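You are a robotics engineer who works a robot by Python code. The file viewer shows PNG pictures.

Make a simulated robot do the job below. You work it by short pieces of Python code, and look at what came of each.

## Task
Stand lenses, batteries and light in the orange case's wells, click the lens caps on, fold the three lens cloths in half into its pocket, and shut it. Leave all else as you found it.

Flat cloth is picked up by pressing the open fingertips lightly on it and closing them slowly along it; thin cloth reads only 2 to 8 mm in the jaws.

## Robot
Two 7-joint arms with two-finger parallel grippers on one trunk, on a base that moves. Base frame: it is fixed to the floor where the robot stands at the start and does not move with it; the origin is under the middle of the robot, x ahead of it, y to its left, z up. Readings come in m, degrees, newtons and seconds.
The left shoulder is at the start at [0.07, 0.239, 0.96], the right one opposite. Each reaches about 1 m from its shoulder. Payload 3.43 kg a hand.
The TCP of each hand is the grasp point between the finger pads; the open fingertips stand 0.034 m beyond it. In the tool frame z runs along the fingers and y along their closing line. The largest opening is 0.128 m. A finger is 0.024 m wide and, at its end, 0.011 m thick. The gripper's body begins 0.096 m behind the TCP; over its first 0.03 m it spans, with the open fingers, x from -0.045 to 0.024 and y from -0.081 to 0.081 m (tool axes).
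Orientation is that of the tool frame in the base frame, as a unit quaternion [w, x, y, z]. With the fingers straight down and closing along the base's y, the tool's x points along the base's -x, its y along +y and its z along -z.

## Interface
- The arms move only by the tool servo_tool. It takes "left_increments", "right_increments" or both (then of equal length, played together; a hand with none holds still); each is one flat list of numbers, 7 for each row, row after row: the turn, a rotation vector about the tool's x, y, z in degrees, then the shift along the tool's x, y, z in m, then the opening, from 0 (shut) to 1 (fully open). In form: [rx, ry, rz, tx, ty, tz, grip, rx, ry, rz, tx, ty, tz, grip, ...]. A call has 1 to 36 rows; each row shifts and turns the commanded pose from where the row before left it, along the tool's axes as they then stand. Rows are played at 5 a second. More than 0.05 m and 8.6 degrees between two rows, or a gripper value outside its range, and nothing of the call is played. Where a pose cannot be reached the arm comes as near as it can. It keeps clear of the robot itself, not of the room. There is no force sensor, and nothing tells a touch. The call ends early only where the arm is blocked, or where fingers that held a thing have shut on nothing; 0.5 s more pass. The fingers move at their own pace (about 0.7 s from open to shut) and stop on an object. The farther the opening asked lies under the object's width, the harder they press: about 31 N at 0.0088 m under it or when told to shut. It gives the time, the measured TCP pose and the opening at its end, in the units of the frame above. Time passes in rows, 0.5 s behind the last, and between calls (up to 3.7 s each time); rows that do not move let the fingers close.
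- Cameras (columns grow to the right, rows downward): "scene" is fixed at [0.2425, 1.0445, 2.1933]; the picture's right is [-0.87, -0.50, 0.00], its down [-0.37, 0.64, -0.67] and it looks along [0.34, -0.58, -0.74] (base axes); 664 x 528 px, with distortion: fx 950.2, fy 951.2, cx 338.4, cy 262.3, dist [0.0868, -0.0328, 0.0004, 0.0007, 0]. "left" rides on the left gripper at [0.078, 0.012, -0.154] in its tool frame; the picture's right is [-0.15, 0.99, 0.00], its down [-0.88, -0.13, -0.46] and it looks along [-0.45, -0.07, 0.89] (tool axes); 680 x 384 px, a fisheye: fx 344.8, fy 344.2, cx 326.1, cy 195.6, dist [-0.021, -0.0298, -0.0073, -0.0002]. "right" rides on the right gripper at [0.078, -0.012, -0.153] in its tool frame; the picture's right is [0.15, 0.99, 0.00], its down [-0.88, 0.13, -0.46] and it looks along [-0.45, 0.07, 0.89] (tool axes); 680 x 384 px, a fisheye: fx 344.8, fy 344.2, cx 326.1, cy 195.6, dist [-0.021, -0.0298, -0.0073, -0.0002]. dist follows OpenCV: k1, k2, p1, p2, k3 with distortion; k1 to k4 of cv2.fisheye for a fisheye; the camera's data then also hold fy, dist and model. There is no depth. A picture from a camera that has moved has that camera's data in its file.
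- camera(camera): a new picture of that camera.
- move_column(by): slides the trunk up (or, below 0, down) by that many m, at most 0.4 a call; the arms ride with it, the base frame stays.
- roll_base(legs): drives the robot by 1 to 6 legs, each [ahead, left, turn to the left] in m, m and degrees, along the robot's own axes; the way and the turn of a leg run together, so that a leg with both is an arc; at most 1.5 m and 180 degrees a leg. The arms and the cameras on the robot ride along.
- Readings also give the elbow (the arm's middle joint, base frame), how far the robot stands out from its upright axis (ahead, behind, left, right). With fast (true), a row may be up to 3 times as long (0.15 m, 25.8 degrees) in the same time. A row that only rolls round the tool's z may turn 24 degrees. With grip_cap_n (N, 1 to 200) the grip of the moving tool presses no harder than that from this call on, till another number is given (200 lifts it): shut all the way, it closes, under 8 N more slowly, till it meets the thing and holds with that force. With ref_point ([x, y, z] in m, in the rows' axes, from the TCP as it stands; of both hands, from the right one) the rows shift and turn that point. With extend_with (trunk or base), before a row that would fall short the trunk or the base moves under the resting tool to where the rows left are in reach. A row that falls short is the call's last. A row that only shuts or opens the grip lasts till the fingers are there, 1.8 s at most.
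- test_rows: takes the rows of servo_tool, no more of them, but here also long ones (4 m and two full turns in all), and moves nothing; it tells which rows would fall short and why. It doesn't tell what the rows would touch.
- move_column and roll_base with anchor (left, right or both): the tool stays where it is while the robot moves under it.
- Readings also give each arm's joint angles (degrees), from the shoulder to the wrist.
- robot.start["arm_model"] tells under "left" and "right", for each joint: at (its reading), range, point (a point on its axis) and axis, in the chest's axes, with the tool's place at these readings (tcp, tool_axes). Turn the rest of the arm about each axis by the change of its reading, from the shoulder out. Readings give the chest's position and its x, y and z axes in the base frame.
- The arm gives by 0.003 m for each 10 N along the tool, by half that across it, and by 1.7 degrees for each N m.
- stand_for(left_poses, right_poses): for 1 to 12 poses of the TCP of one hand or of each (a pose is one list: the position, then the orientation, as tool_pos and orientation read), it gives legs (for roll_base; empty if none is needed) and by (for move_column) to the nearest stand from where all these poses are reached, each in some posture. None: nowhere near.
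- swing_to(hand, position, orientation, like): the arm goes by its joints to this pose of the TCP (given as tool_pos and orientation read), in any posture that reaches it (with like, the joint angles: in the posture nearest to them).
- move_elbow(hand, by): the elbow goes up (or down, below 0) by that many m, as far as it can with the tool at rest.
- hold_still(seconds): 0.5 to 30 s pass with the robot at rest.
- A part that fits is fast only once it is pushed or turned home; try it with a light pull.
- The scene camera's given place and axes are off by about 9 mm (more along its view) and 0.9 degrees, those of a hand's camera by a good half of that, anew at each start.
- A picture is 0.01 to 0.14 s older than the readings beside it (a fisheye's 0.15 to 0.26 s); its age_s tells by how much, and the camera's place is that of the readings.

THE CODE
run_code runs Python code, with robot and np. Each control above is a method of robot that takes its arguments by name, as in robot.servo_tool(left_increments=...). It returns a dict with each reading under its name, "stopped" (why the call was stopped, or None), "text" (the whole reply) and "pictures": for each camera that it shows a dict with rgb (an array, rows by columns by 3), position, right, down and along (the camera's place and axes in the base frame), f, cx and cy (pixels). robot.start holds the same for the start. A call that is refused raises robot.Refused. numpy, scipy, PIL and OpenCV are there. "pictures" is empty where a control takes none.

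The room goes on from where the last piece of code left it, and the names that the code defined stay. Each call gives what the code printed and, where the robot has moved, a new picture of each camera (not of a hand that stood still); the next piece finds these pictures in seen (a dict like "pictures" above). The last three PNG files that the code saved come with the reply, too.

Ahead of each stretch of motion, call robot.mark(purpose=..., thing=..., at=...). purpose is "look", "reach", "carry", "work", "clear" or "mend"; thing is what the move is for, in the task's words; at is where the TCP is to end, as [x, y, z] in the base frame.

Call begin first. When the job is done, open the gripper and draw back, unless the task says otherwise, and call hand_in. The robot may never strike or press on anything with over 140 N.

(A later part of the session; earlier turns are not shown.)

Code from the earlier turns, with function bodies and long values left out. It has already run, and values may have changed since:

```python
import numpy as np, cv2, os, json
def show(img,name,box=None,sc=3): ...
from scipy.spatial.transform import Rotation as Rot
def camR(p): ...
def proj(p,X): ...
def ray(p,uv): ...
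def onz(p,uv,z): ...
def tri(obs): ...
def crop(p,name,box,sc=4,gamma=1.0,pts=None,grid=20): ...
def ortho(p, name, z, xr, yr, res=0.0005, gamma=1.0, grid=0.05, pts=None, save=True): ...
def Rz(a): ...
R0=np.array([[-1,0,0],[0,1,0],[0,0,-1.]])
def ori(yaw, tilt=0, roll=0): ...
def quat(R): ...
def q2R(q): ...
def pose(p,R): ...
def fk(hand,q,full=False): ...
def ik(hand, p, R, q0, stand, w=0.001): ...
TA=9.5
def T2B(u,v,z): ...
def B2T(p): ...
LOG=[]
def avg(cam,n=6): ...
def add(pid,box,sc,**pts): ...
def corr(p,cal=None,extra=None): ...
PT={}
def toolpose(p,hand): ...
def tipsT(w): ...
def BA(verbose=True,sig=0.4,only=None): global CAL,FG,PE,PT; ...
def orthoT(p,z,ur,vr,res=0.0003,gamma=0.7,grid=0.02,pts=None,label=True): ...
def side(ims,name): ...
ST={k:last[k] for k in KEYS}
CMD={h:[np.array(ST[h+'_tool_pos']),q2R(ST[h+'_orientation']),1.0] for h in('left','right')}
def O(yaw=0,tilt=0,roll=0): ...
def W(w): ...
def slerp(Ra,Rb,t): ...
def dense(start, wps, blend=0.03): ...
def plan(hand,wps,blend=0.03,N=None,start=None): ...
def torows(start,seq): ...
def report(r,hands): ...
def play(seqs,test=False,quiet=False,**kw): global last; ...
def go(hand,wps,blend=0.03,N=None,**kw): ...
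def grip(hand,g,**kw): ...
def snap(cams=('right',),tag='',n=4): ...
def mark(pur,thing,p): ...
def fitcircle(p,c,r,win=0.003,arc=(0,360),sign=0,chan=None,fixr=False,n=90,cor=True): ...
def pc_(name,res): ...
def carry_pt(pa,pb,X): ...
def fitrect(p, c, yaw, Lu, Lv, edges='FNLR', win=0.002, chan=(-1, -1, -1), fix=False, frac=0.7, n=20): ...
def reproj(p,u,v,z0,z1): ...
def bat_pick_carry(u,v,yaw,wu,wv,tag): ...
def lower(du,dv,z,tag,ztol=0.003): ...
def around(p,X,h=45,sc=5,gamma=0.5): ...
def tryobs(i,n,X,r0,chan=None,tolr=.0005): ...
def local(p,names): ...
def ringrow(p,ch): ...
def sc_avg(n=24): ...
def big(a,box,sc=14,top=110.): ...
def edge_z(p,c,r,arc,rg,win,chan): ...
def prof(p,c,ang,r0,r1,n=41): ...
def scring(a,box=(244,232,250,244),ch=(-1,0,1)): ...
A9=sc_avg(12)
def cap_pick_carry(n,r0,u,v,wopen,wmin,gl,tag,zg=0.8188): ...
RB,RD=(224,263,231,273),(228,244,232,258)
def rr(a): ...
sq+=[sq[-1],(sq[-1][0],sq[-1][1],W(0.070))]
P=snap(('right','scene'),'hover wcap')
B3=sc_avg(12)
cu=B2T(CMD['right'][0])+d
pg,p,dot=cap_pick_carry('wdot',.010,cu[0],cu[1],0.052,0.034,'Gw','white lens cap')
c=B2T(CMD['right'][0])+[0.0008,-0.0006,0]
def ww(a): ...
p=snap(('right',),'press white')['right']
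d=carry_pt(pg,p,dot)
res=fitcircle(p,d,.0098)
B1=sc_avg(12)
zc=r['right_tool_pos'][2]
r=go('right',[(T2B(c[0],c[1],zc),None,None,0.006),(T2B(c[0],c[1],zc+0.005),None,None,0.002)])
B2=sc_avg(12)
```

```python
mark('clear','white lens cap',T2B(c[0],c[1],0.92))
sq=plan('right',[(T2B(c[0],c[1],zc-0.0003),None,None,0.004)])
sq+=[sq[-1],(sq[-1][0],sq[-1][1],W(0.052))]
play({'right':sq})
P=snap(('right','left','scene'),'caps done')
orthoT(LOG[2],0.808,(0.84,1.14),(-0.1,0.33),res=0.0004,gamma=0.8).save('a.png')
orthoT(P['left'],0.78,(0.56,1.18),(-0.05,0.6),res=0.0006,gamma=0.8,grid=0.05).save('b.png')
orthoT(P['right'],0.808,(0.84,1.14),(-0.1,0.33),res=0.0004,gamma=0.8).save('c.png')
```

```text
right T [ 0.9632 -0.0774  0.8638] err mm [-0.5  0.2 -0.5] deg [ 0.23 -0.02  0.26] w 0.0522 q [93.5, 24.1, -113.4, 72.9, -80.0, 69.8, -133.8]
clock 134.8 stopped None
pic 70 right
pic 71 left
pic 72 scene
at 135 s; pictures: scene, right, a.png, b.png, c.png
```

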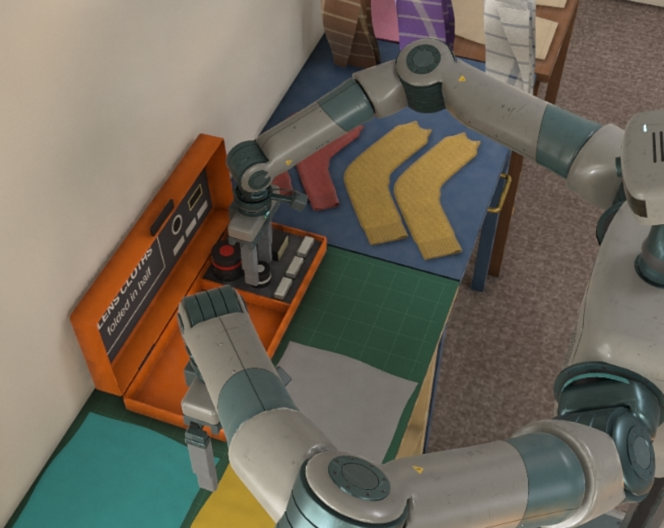

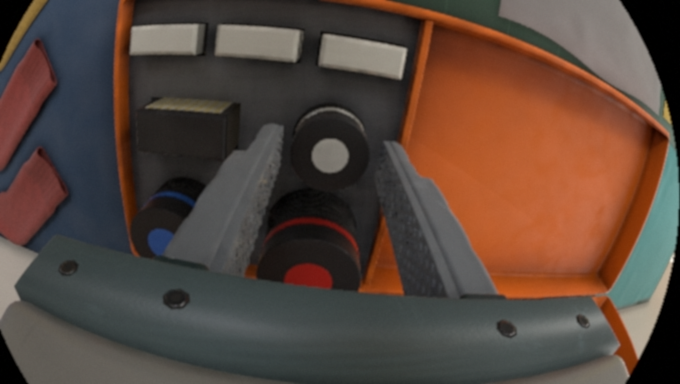

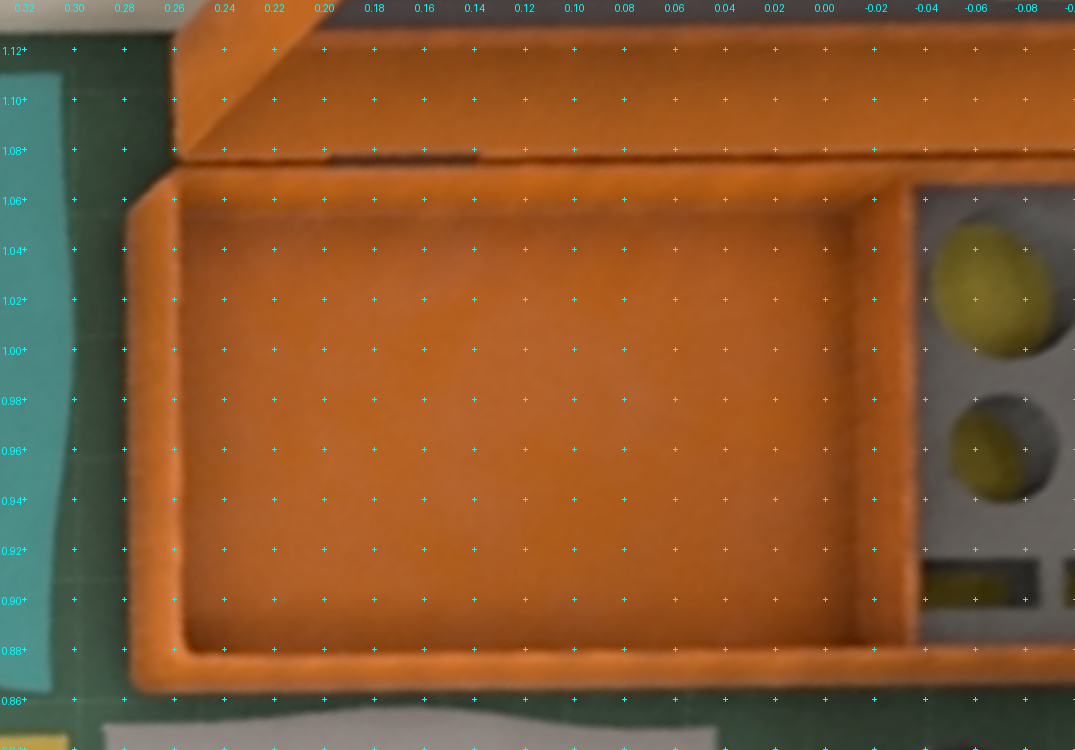

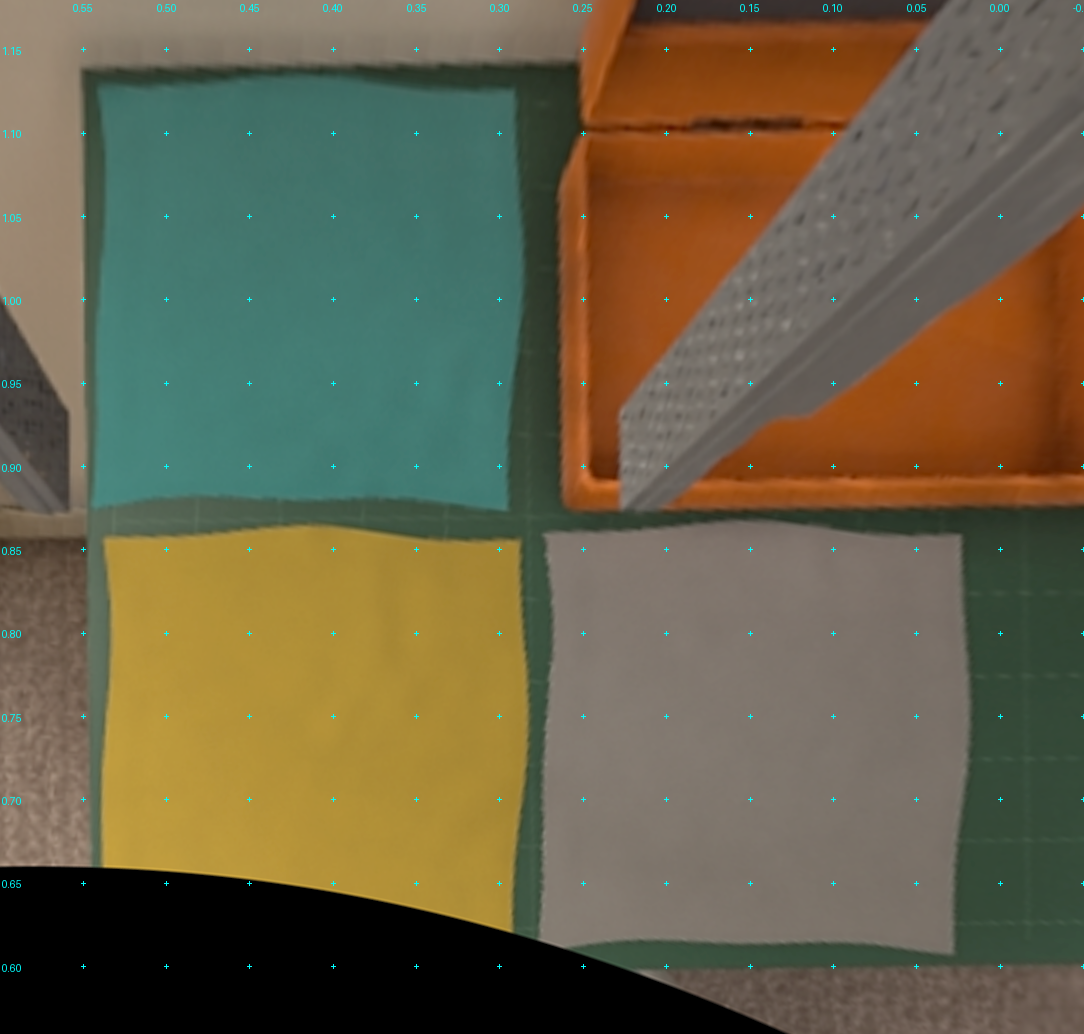

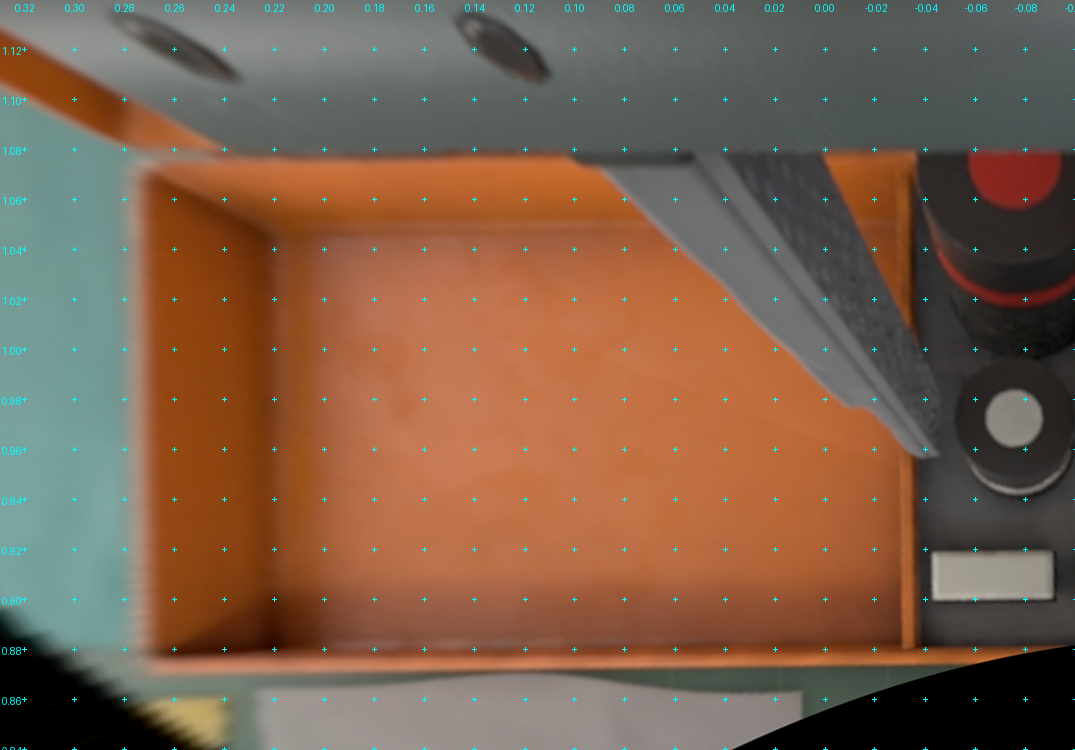

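```python
def onv(p,uv,v):
    q=corr(p); r=B2T(ray(q,uv)); c=B2T(q['position']); t=(v-c[1])/r[:,1]; return (c+r*t[:,None]).round(4)
def px(box,sc,*pts): return [(box[0]+x/sc-.5,box[1]+y/sc-.5) for x,y in pts]
print('left side',onv(LOG[2],px((50,120),3.5,(252,965),(162,940),(72,688),(158,714)),0.263))
print('right side',onv(LOG[2],px((50,120),3.5,(652,318),(609,65),(527,47)),-0.220))
crop(LOG[2],'a.png',(60,120,260,410),4,gamma=0.8)
def extent(p,col,vs):
    I=np.array(orthoT(p,0.78,(0.57,1.15),(0.0,0.56),res=0.0005,gamma=1,grid=0)).astype(float)
    r,g,b=I[...,0],I[...,1],I[...,2]
    m={'grey':(abs(r-g)<22)&(abs(g-b)<22)&(r>75),'yellow':(r>110)&(g>90)&(b<g*.6)&(g>r*.7),'teal':(g>r*1.4)&(b>r*1.35)&(g>65)}[col]
    n,lab,st,_=cv2.connectedComponentsWithStats(m.astype(np.uint8)); m=lab==1+np.argmax(st[1:,4])
    out=[]
    for v in vs:
        j=int((0.56-v)/.0005); ii=np.where(m[:,j])[0]; out.append((v,round(1.15-ii.max()*.0005,4),round(1.15-ii.min()*.0005,4),round(1.15-(ii.min()+ii.max())*.00025,4)))
    ii,jj=np.where(m); i0=int(ii.mean()); j=np.where(m[i0])[0]
    print(col,'centroid',round(1.15-ii.mean()*.0005,4),round(0.56-jj.mean()*.0005,4),'v at mid',round(0.56-j.max()*.0005,4),round(0.56-j.min()*.0005,4),out)
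extent(LOG[1],'grey',(0.045,0.1,0.15,0.2,0.25)); extent(LOG[2],'grey',(0.045,0.1,0.15,0.2,0.25)); extent(LOG[3],'yellow',(0.31,0.36,0.41,0.46,0.515)); extent(LOG[71],'teal',(0.315,0.36,0.41,0.46,0.52))
def OH(hand,tilt=0,out=5):
    # closing along u, camera on the inner side; tilt>0: fingers lean forward; out: wrist leans outward
    sg=1 if hand=='left' else -1
    return Rz(TA)@Rot.from_euler('y',-tilt,degrees=True).as_matrix()@Rot.from_euler('x',-sg*out,degrees=True).as_matrix()@Rz(sg*90)@R0
print(B2T(OH('left',20,5)[:,2]),B2T(OH('left',20,5)[:,0]),B2T(OH('right',20,5)[:,2]))
print(B2T([0.2207,0.1372,0]))
for su,sv,cz in [(0.25,0.29,1.2),(0.25,0.29,1.12),(0.25,0.25,1.12)]:
    b=T2B(su,sv,0); st=(b[0],b[1],TA,cz); print(su,sv,cz)
    for n,u,vr,vl,z,tl in [('grey',0.735,0.045,0.25,0.815,0),('yel',0.732,0.31,0.515,0.815,0),('teal',1.003,0.312,0.517,0.815,0),('teal up',1.0,0.312,0.517,0.99,0),('pocket hi',1.04,0.012,0.217,0.95,10),('pocket lo',0.94,0.012,0.217,0.82,30)]:
        o=[]
        for h,v,q0 in(('right',vr,[97,30,-120,90,-80,65,-35]),('left',vl,[97,30,-120,90,-80,65,-35])):
            q,e,a=ik(h,T2B(u,v,z),OH(h,tl),np.array(q0,float),st); o.append('%s %.4f %.1f'%(q.round(0),e,a))
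        print('  ',n,o)
```

```text
left side [[1.0715 0.263  0.8176]
 [1.1228 0.263  0.8127]
 [1.1289 0.263  1.0106]
 [1.0845 0.263  1.0116]]
right side [[ 1.0784 -0.22    0.8157]
 [ 1.0889 -0.22    1.0065]
 [ 1.1386 -0.22    1.0037]]
grey centroid 0.7372 0.1483 v at mid 0.019 0.2735 [(0.045, np.float64(0.608), np.float64(0.8585), np.float64(0.7332)), (0.1, np.float64(0.6135), np.float64(0.8625), np.float64(0.738)), (0.15, np.float64(0.6125), np.float64(0.867), np.float64(0.7397)), (0.2, np.float64(0.615), np.float64(0.8635), np.float64(0.7392)), (0.25, np.float64(0.612), np.float64(0.8605), np.float64(0.7362))]
grey centroid 0.7351 0.1474 v at mid 0.0195 0.274 [(0.045, np.float64(0.606), np.float64(0.857), np.float64(0.7315)), (0.1, np.float64(0.612), np.float64(0.861), np.float64(0.7365)), (0.15, np.float64(0.6115), np.float64(0.866), np.float64(0.7387)), (0.2, np.float64(0.6135), np.float64(0.862), np.float64(0.7377)), (0.25, np.float64(0.611), np.float64(0.8595), np.float64(0.7352))]
yellow centroid 0.7331 0.4104 v at mid 0.2825 0.534 [(0.31, np.float64(0.605), np.float64(0.854), np.float64(0.7295)), (0.36, np.float64(0.6105), np.float64(0.857), np.float64(0.7337)), (0.41, np.float64(0.61), np.float64(0.862), np.float64(0.736)), (0.46, np.float64(0.612), np.float64(0.858), np.float64(0.735)), (0.515, np.float64(0.6095), np.float64(0.8545), np.float64(0.732))]
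teal centroid 1.0045 0.4157 v at mid 0.2865 0.541 [(0.315, np.float64(0.875), np.float64(1.125), np.float64(1.0)), (0.36, np.float64(0.88), np.float64(1.128), np.float64(1.004)), (0.41, np.float64(0.88), np.float64(1.134), np.float64(1.007)), (0.46, np.float64(0.882), np.float64(1.132), np.float64(1.007)), (0.52, np.float64(0.879), np.float64(1.1285), np.float64(1.0038))]
[ 0.34071865 -0.08715574 -0.93611681] [-0.02980902 -0.9961947   0.08189961] [ 0.34071865  0.08715574 -0.93611681]
[0.24031776 0.09889238 0.        ]
0.25 0.29 1.2
   grey ['[  95.   49. -123.  121. -102.   58.  -16.] 0.0000 0.0', '[  90.   11. -114.  107.  -99.   62.    8.] 0.0000 0.0']
   yel ['[  90.   13. -115.  110. -100.   62.    9.] 0.0000 0.0', '[  94.   46. -122.  121. -102.   59.  -13.] 0.0000 0.0']
   teal ['[  83.   -2. -108.   41.  -77.   70.  -48.] 0.0000 0.0', '[  88.   25. -114.   59.  -74.   65.  -59.] 0.0000 0.0']
   teal up ['[  99.    1. -108.   50.  -68.   79.  -45.] 0.0000 0.0', '[ 102.   28. -111.   66.  -69.   78.  -56.] 0.0000 0.0']
   pocket hi ['[  99.   31. -113.   65.  -76.   66.  -60.] 0.0000 0.0', '[  94.   -6. -107.   42.  -77.   71.  -44.] 0.0000 0.0']
   pocket lo ['[  91.   46. -121.  102. -128.   44.  -13.] 0.0000 0.0', '[  85.    5. -112.   86. -126.   61.    5.] 0.0000 0.0']
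0.25 0.29 1.12
   grey ['[ 104.   50. -121.  125.  -92.   64.  -18.] 0.0000 0.0', '[  94.   13. -107.  111.  -92.   69.    8.] 0.0000 0.0']
   yel ['[  95.   15. -108.  113.  -92.   68.    8.] 0.0000 0.0', '[ 104.   48. -121.  125.  -93.   63.  -15.] 0.0000 0.0']
   teal ['[  91.    0. -109.   47.  -72.   73.  -46.] 0.0000 0.0', '[  94.   27. -113.   63.  -72.   70.  -57.] 0.0000 0.0']
   teal up ['[ 104.    0. -106.   47.  -65.   85.  -46.] 0.0000 0.0', '[ 107.   27. -108.   63.  -68.   86.  -57.] 0.0000 0.0']
   pocket hi ['[ 104.   32. -109.   64.  -75.   74.  -60.] 0.0000 0.0', '[ 100.   -6. -106.   40.  -73.   76.  -45.] 0.0000 0.0']
   pocket lo ['[ 105.   45. -128.  107. -119.   44.  -15.] 0.0000 0.0', '[  95.    6. -112.   90. -118.   63.    5.] 0.0000 0.0']
0.25 0.25 1.12
   grey ['[ 103.   45. -120.  125.  -93.   63.  -13.] 0.0000 0.0', '[  96.   18. -109.  115.  -92.   67.    6.] 0.0000 0.0']
   yel ['[  94.   10. -106.  109.  -92.   69.    9.] 0.0000 0.0', '[ 105.   54. -122.  125.  -92.   64.  -21.] 0.0000 0.0']
   teal ['[  90.   -6. -108.   40.  -72.   75.  -47.] 0.0000 0.0', '[  94.   30. -113.   63.  -72.   71.  -61.] 0.0000 0.0']
   teal up ['[ 103.   -6. -106.   39.  -65.   87.  -47.] 0.0000 0.0', '[ 106.   30. -107.   62.  -69.   86.  -60.] 0.0000 0.0']
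   pocket hi ['[ 103.   29. -107.   65.  -77.   74.  -56.] 0.0000 0.0', '[ 101.   -0. -107.   48.  -73.   75.  -44.] 0.0000 0.0']
   pocket lo ['[  99.   44. -119.  107. -121.   51.  -13.] 0.0000 0.0', '[  94.   11. -112.   95. -120.   63.    4.] 0.0000 0.0']
at 135 s; pictures: a.png
```

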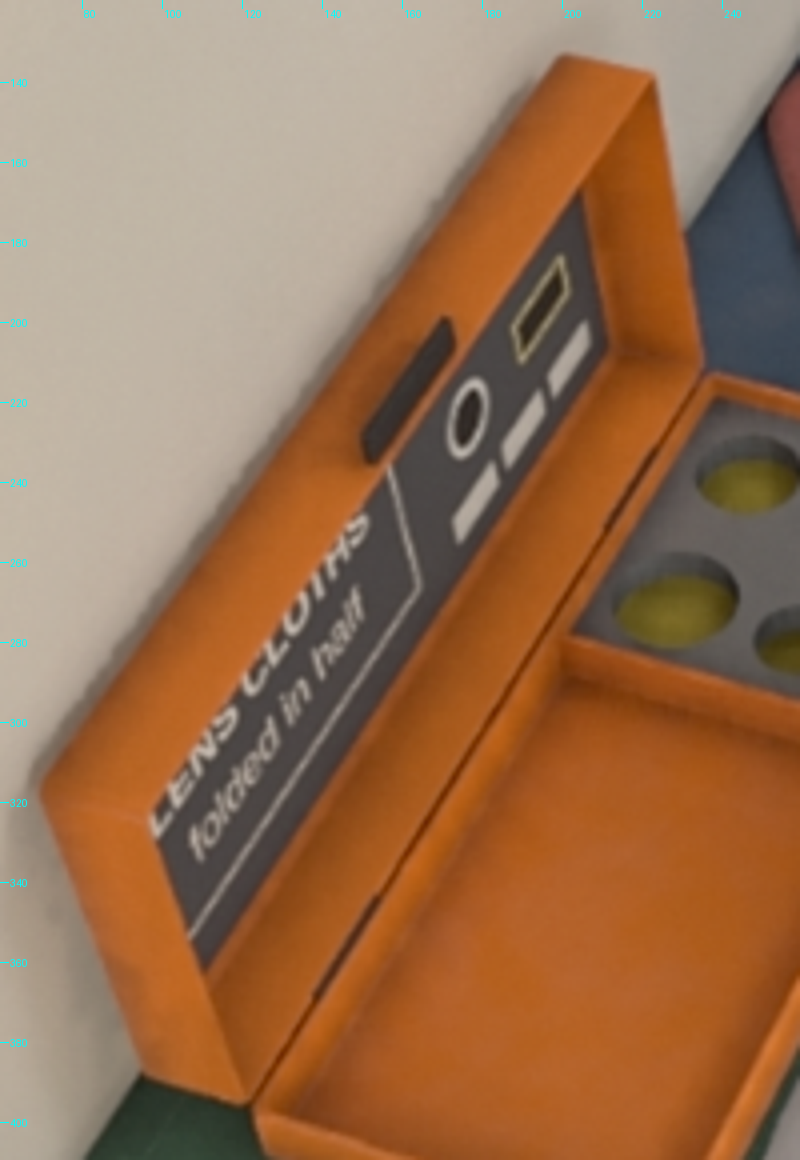

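```python
def sync(h):
    CMD[h][0]=np.array(ST[h+'_tool_pos']); CMD[h][1]=q2R(ST[h+'_orientation'])
sync('left')
def plan2(wr,wl,blend=0.03,start=None):
    sr=start[0] if start else None; sl=start[1] if start else None
    N=max(len(plan('right',wr,blend,start=sr)),len(plan('left',wl,blend,start=sl)))
    return {'right':plan('right',wr,blend,N,start=sr),'left':plan('left',wl,blend,N,start=sl)}
TL=0.036
def tipw(h,u,v,z,tilt=0,out=4,g=None,sp=None):
    R=OH(h,tilt,out); return (T2B(u,v,z)-TL*R[:,2],R,g,sp)
GR=dict(right=(0.734,0.0445),left=(0.7365,0.2485))
c=B2T(CMD['right'][0])
wr=[(T2B(c[0],c[1],0.925),),(T2B(0.75,0.02,0.92),OH('right',0,4),W(0.05)),tipw('right',*GR['right'],0.81,sp=0.03)]
wl=[(T2B(0.74,0.27,0.93),OH('left',0,4),W(0.05)),tipw('left',*GR['left'],0.81,sp=0.03)]
sq=plan2(wr,wl); print(len(sq['right']))
play(sq,test=True)
```

```text
18
every row is in reach
at 135 s; pictures: scene
```

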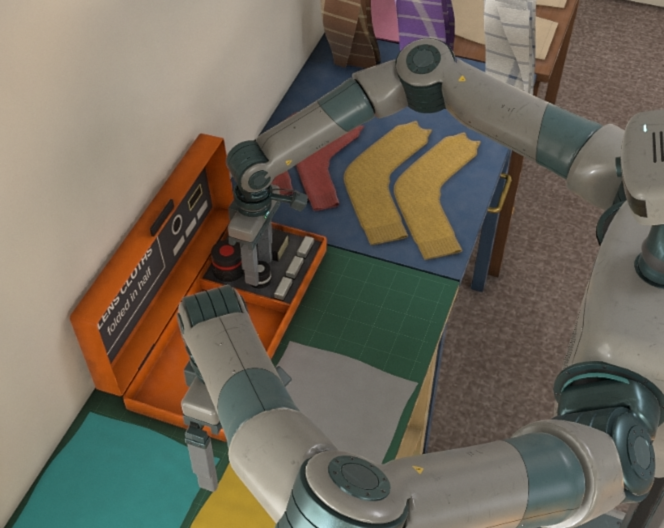

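```python
p=LOG[12]; t,R=toolpose(p,'right')
pts=[R@np.array([x,y,z])+t for x in(0.078,0.1,0.12) for y in(-0.012,) for z in(-0.154,-0.18)]
print(proj(corr(p),pts).round(0))
crop(p,'a.png',(320,120,430,230),9,gamma=0.8,pts=proj(corr(p),pts))
p=LOG[27]; t,R=toolpose(p,'right')
pts=[R@np.array([x,y,z])+t for x in(0.078,0.1,0.12) for y in(-0.012,) for z in(-0.154,-0.18)]
crop(p,'b.png',(220,150,340,270),8,gamma=0.8,pts=proj(corr(p),pts))
p=LOG[2]; t,R=toolpose(p,'right')
pts=[R@np.array([x,y,z])+t for x in(0.078,0.1,0.12) for y in(-0.012,) for z in(-0.154,-0.18)]
crop(p,'c.png',(500,90,630,220),8,gamma=0.8,pts=proj(corr(p),pts))
```

```text
[[393. 169.]
 [394. 158.]
 [405. 172.]
 [406. 162.]
 [415. 175.]
 [416. 164.]]
at 135 s; pictures: a.png, b.png, c.png
```

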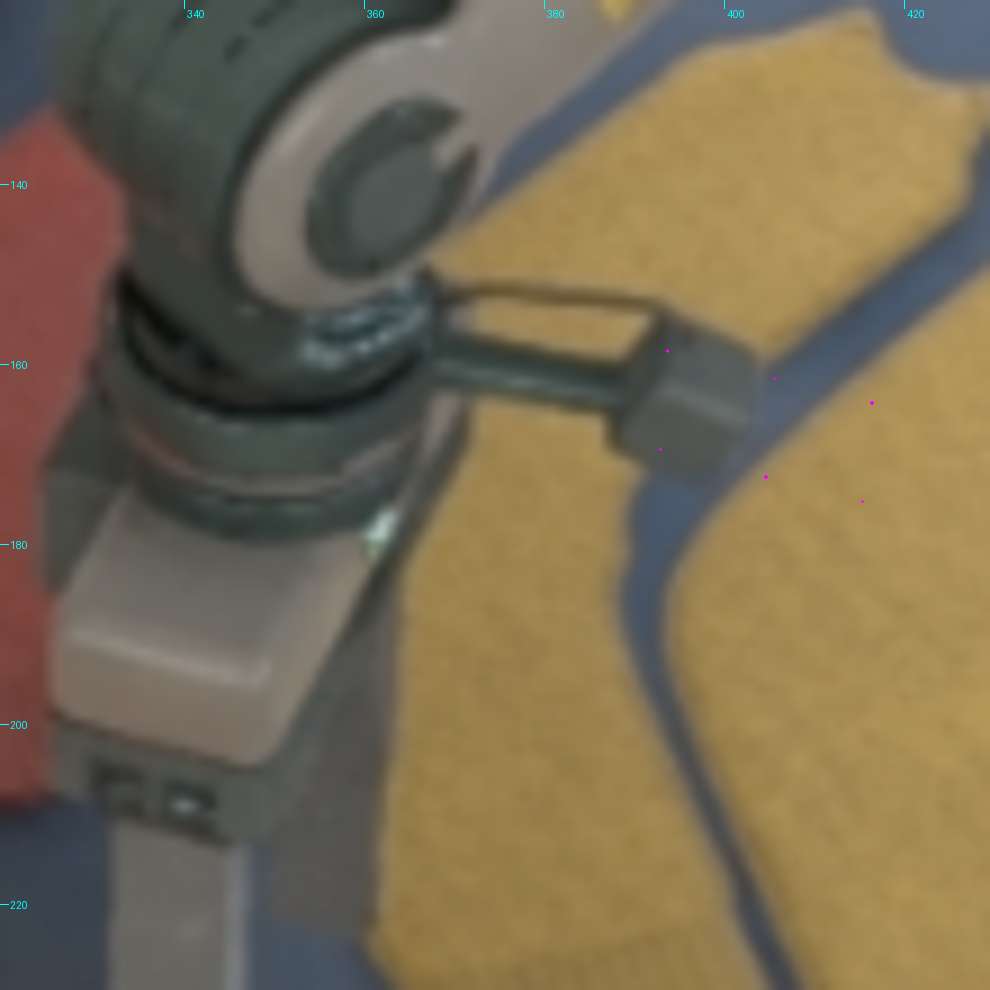

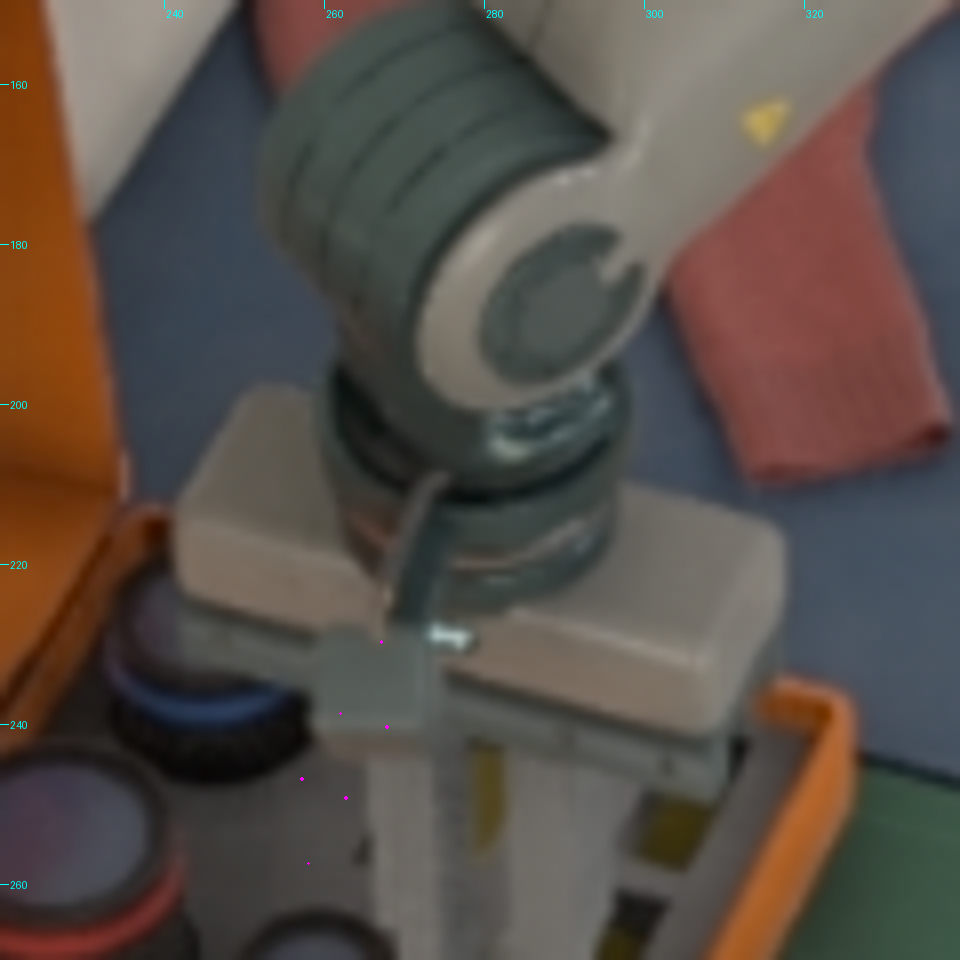

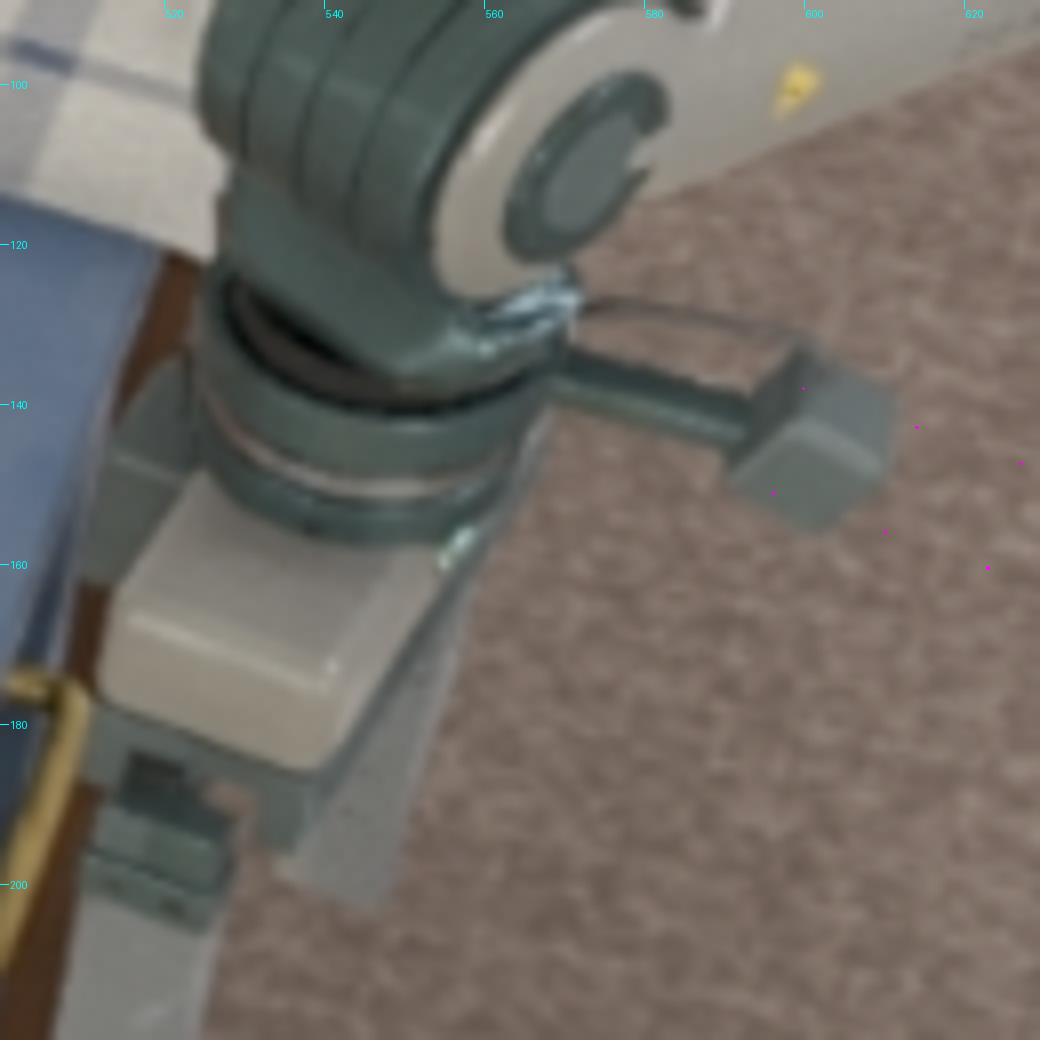

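```python
def camgap(sq):
    return min(np.linalg.norm((a[0]+a[1]@np.array([0.083,-0.012,-0.165]))-(b[0]+b[1]@np.array([0.083,0.012,-0.165])))-0.034 for a,b in zip(sq['right'],sq['left']))
print(camgap(sq)); assert camgap(sq)>0.025
mark('reach','grey lens cloth',sq['right'][-1][0])
r=play(sq)
P=snap(('right','left','scene'),'hover grey')
side([orthoT(P[h],0.78,(0.58,0.89),(-0.02,0.32),res=0.0005,gamma=0.8,grid=0.05) for h in('left','right')],'a.png')
```

```text
0.03249348380869341
right T [0.733  0.0418 0.8457] err mm [-1.  -0.2 -0.2] deg [-0.01  0.07  0.25] w 0.0493 q [100.9, 20.4, -124.0, 116.8, -95.1, 54.6, 4.8]
left T [0.7352 0.2512 0.8466] err mm [-1.3  0.2  0.7] deg [ 0.11  0.16 -0.09] w 0.0505 q [101.5, 33.4, -125.8, 120.8, -96.7, 56.0, -4.1]
clock 139.7 stopped None
pic 73 right
pic 74 left
pic 75 scene
at 140 s; pictures: scene, right, left, a.png
```

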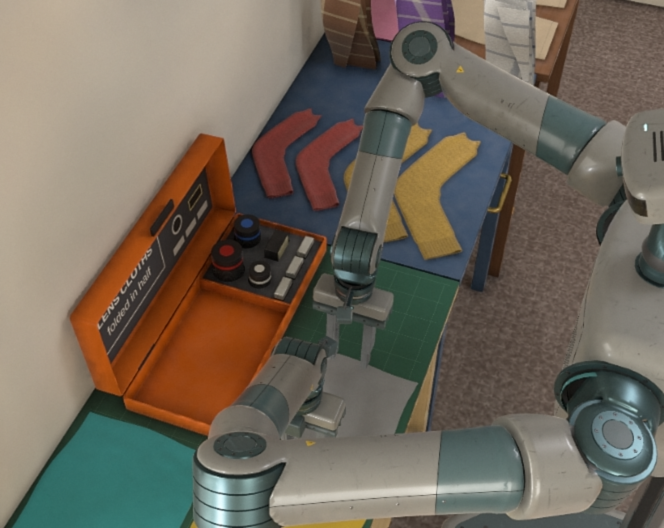

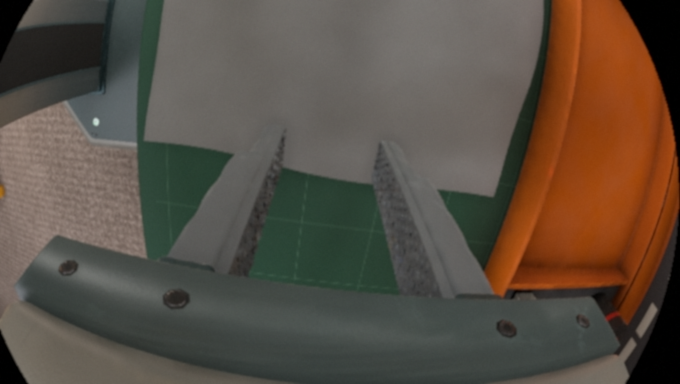

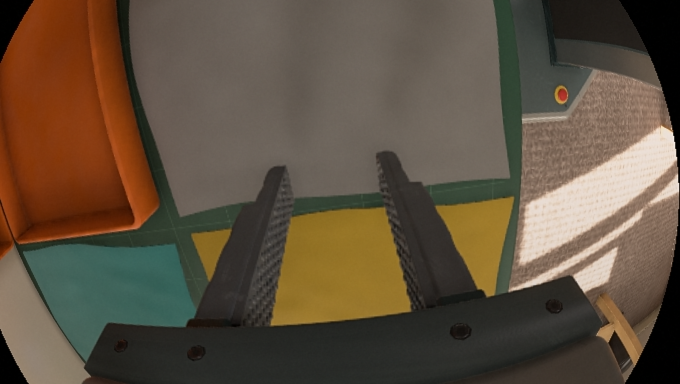

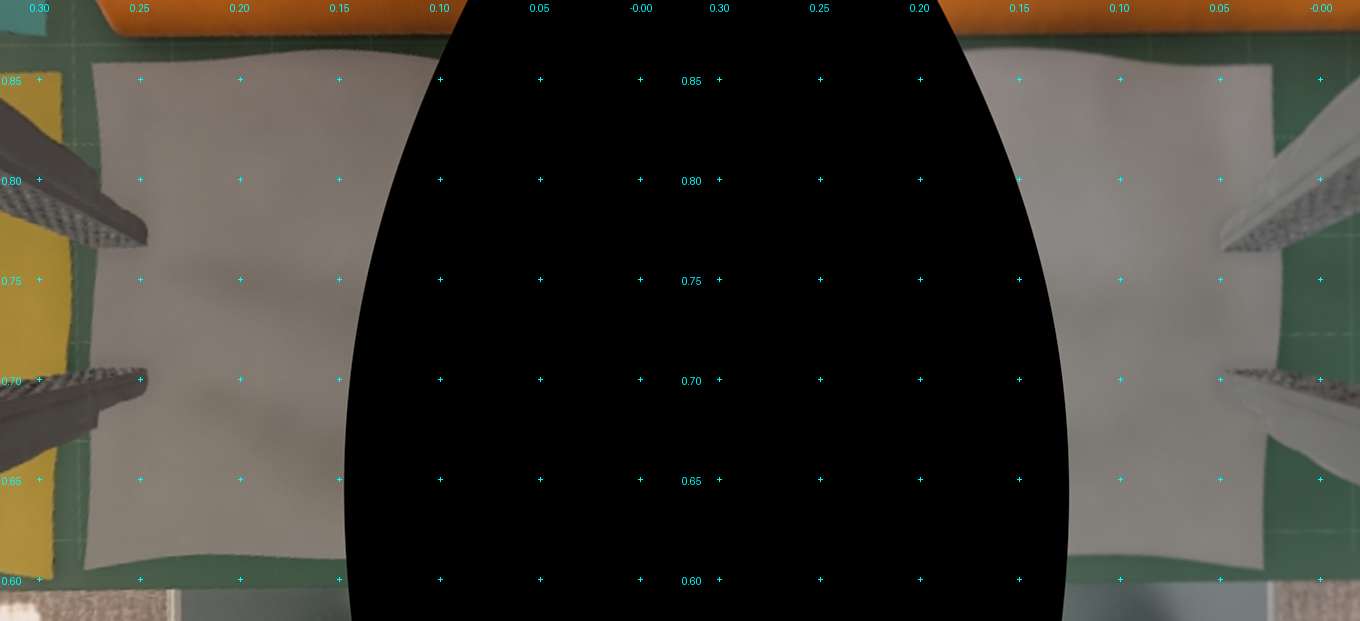

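```python
sq=plan2([tipw('right',0.7345,0.0445,0.790,sp=0.012),tipw('right',0.7345,0.0445,0.7795,sp=0.005)],[tipw('left',0.7372,0.2485,0.790,sp=0.012),tipw('left',0.7372,0.2485,0.779,sp=0.005)])
r=play(sq)
```

```text
right T [0.7343 0.0423 0.8166] err mm [-0.2  0.3  1.2] deg [-0.1  -0.01  0.24] w 0.0493 q [98.1, 19.4, -125.5, 114.9, -98.0, 53.2, 5.4]
left T [0.7353 0.2511 0.8163] err mm [-1.9  0.1  1.4] deg [ 0.11  0.15 -0.17] w 0.0505 q [96.1, 33.9, -123.7, 119.0, -100.8, 57.3, -3.9]
clock 141.3 stopped None
at 141 s; pictures: scene, right, left
```

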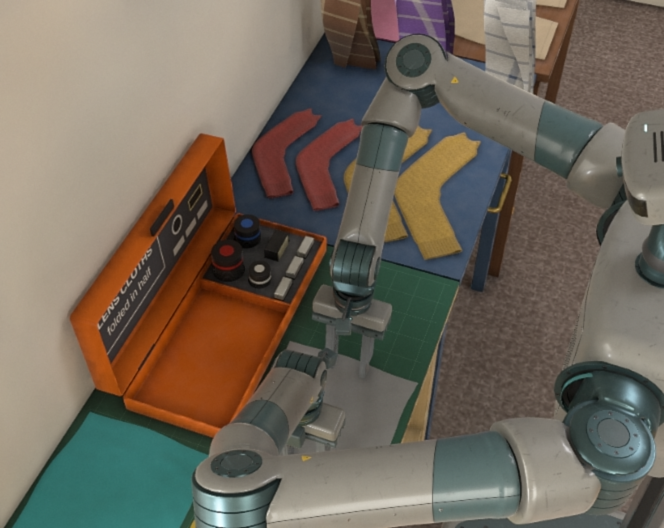

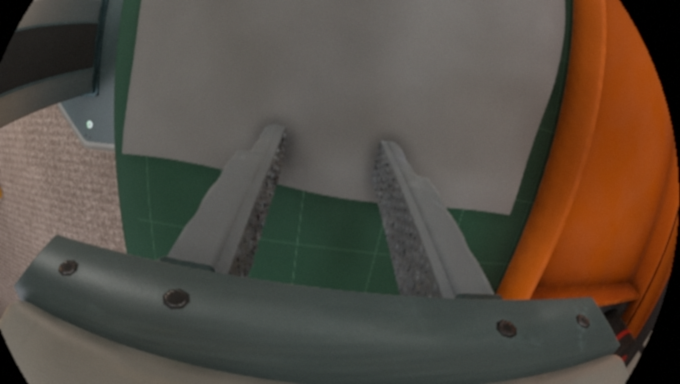

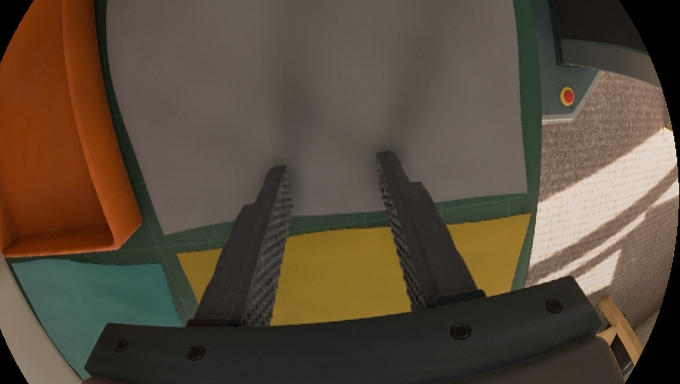

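```python
def pinch(dzr,dzl,w0=0.05):
    sq={}
    for h,dz in(('right',dzr),('left',dzl)):
        p_,R_=CMD[h][0]+[0,0,dz],CMD[h][1]
        sq[h]=[(p_,R_,W(w0))]+[(p_,R_,W(w)) for w in np.arange(w0-0.005,0.009,-0.005)]+[(p_,R_,0.0)]*2
    return play(sq)
mark('work','grey lens cloth',CMD['right'][0])
r=pinch(-0.0007,-0.0013)
P=snap(('right','left','scene'),'pinch grey')
side([orthoT(P[h],0.78,(0.58,0.89),(-0.02,0.32),res=0.0005,gamma=0.8,grid=0.05) for h in('left','right')],'a.png')
```

```text
right T [0.7336 0.0426 0.8168] err mm [-0.9  0.6  2.1] deg [ 0.05 -0.17 -0.01] w 0.003 q [98.0, 19.6, -125.4, 115.1, -98.4, 53.2, 6.0]
left T [0.7354 0.2505 0.816 ] err mm [-1.8 -0.6  2.4] deg [ 0.17 -0.09 -0.08] w 0.0022 q [96.0, 33.7, -123.7, 119.0, -101.1, 57.4, -3.5]
clock 149.6 stopped None
pic 76 right
pic 77 left
pic 78 scene
at 150 s; pictures: scene, right, left, a.png
```

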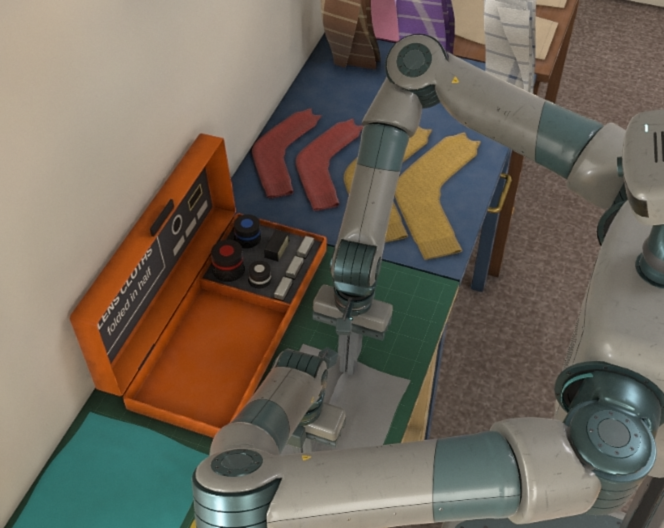

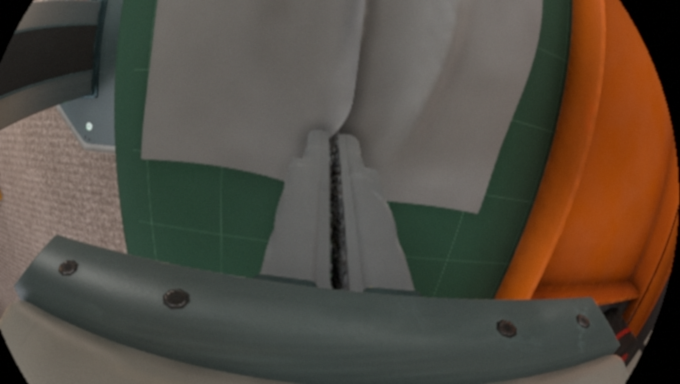

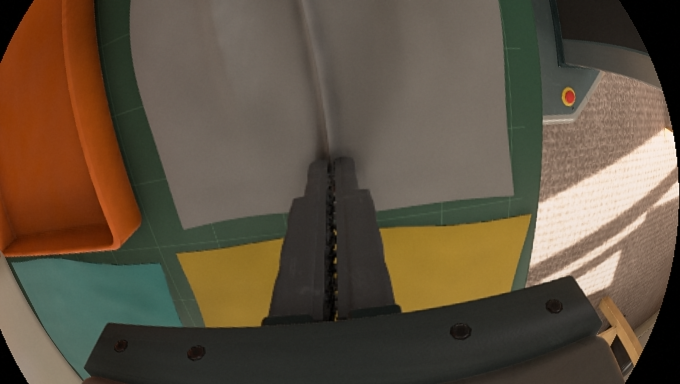

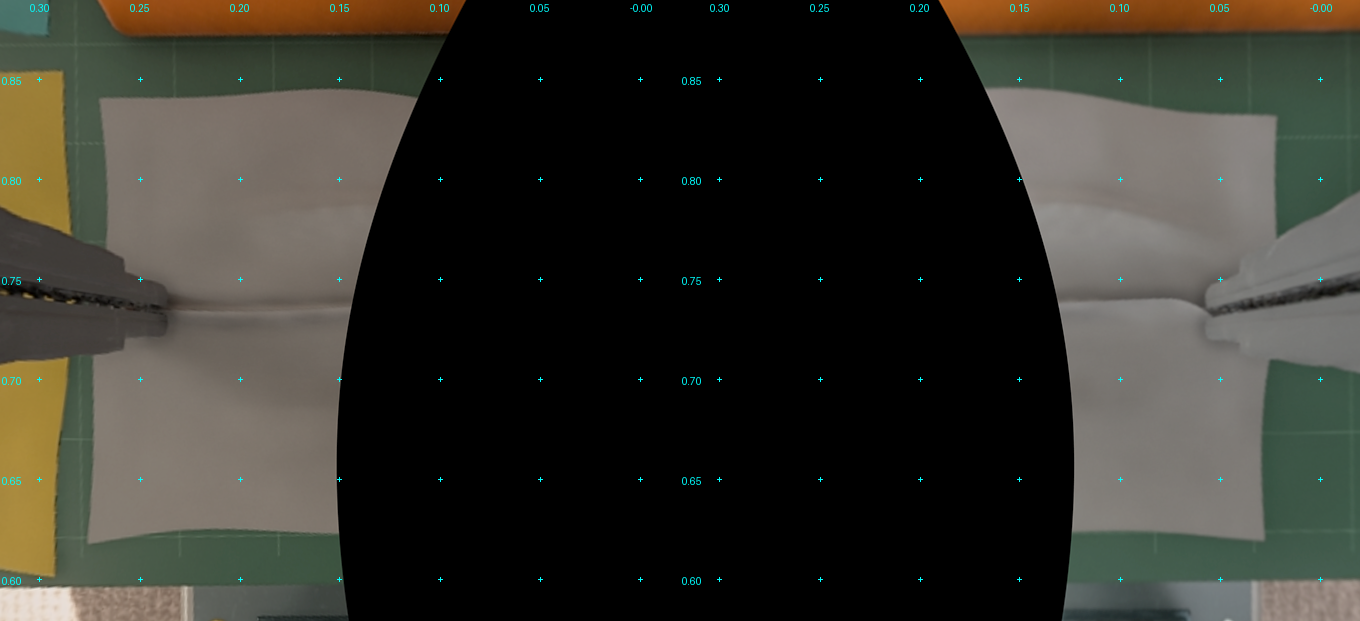

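```python
mark('carry','grey lens cloth',T2B(0.94,0.012,0.82))
sq=plan2([tipw('right',0.7345,0.0445,0.80,g=0,sp=0.01),tipw('right',0.745,0.040,0.95,sp=0.025)],[tipw('left',0.7372,0.2485,0.80,g=0,sp=0.01),tipw('left',0.7465,0.244,0.95,sp=0.025)])
r=play(sq)
P=snap(('right','left','scene'),'lift grey')
crop(P['scene'],'a.png',(220,220,440,460),4,gamma=0.8)
```

```text
right T [0.7446 0.0369 0.986 ] err mm [-0.4 -0.6  0.1] deg [ 0.14 -0.1  -0.01] w 0.0027 q [114.0, 24.4, -116.1, 118.1, -77.0, 62.5, -4.0]
left T [0.7457 0.2458 0.9872] err mm [-0.8 -0.7  1.3] deg [ 0.26 -0.02 -0.08] w 0.0022 q [112.8, 36.5, -115.1, 121.7, -79.3, 67.6, -10.8]
clock 152.2 stopped None
pic 79 right
pic 80 left
pic 81 scene
at 152 s; pictures: scene, right, left, a.png
```

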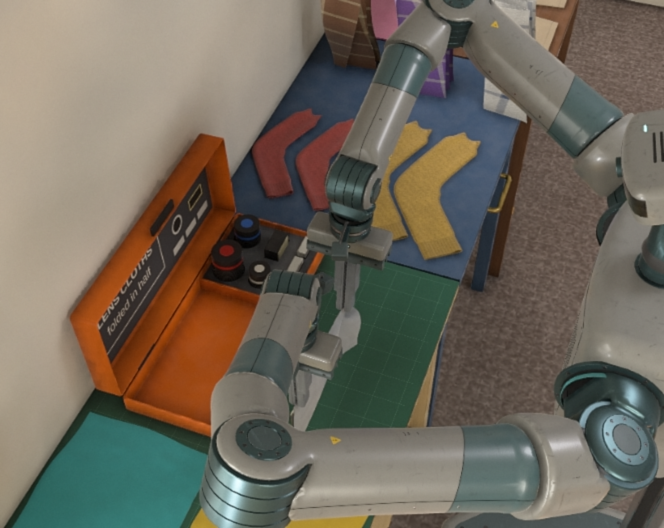

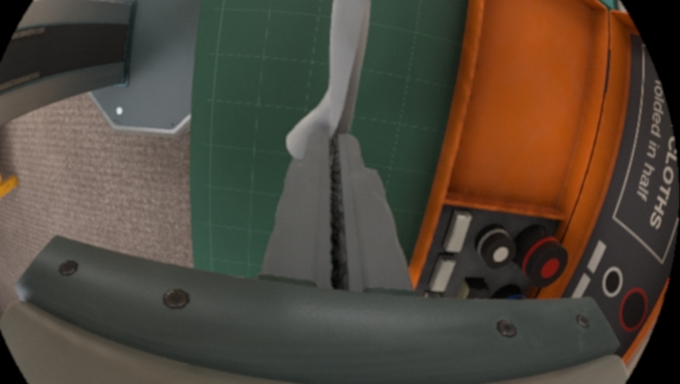

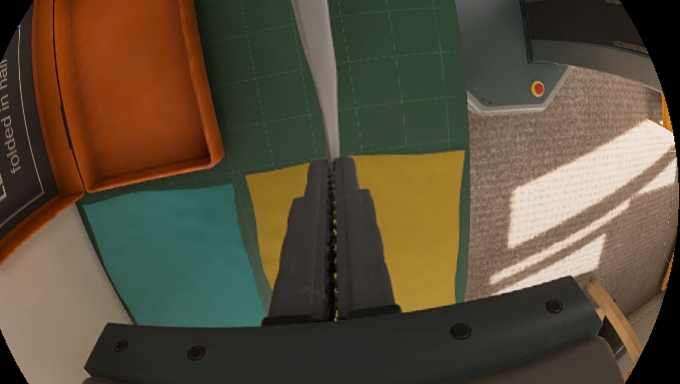

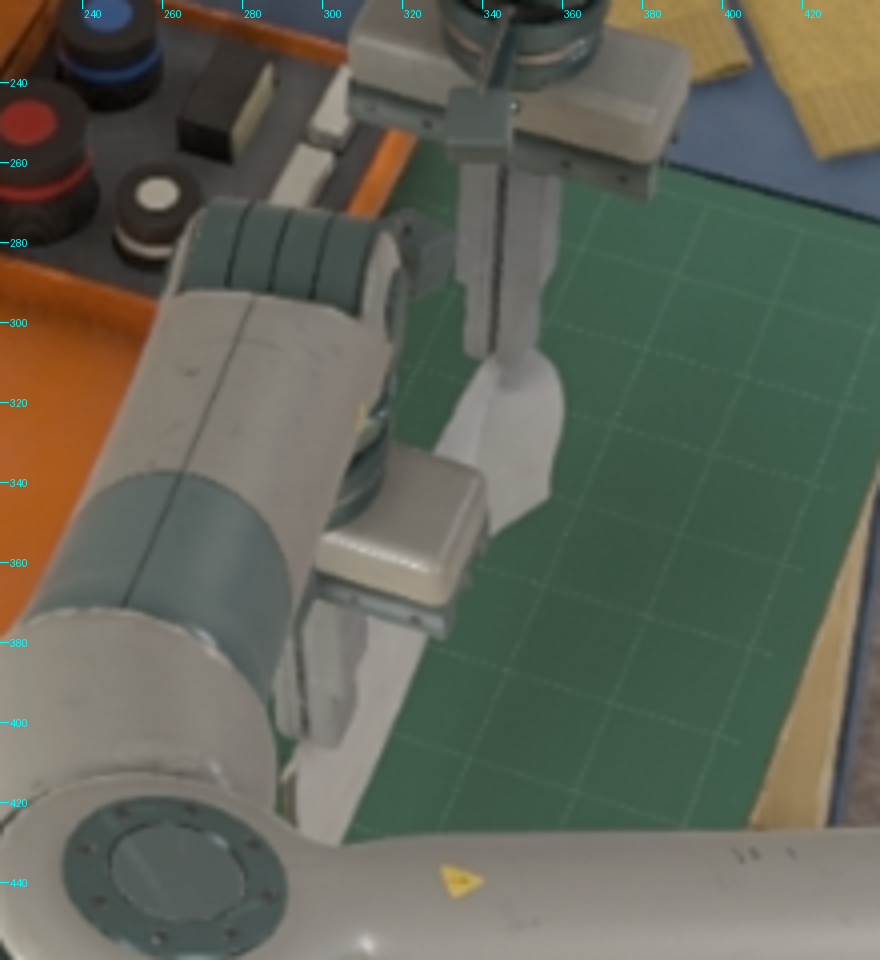

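```python
VR,VL=0.013,0.217
def both(wps,blend=0.02,start=None):
    # wps: (u,z,tilt,g,speed) for the tips; hands keep their spacing
    return plan2([tipw('right',u+0.001,VR,z,t,4,g,sp) for u,z,t,g,sp in wps],[tipw('left',u-0.0003,VL,z,t,4,g,sp) for u,z,t,g,sp in wps],blend,start)
sq=both([(1.046,0.95,20,0,0.03),(1.046,0.915,20,0,0.012)],blend=0.03)
print(camgap(sq)); play(sq,test=True)
r=play(sq)
P=snap(('right','left','scene'),'grey over pocket')
crop(P['scene'],'a.png',(100,180,340,440),4,gamma=0.8)
```

```text
0.032394821943950325
every row is in reach
right T [1.0342 0.0096 0.9496] err mm [-0.5 -0.8  0.9] deg [0.07 0.03 0.2 ] w 0.0027 q [102.6, 17.2, -118.0, 74.7, -86.9, 55.5, -32.3]
left T [1.0322 0.2191 0.9496] err mm [-1.2 -0.4  0.9] deg [ 0.04  0.21 -0.06] w 0.0022 q [100.5, 21.3, -113.5, 76.3, -90.3, 58.5, -33.8]
clock 156.1 stopped None
pic 82 right
pic 83 left
pic 84 scene
at 156 s; pictures: scene, right, left, a.png
```

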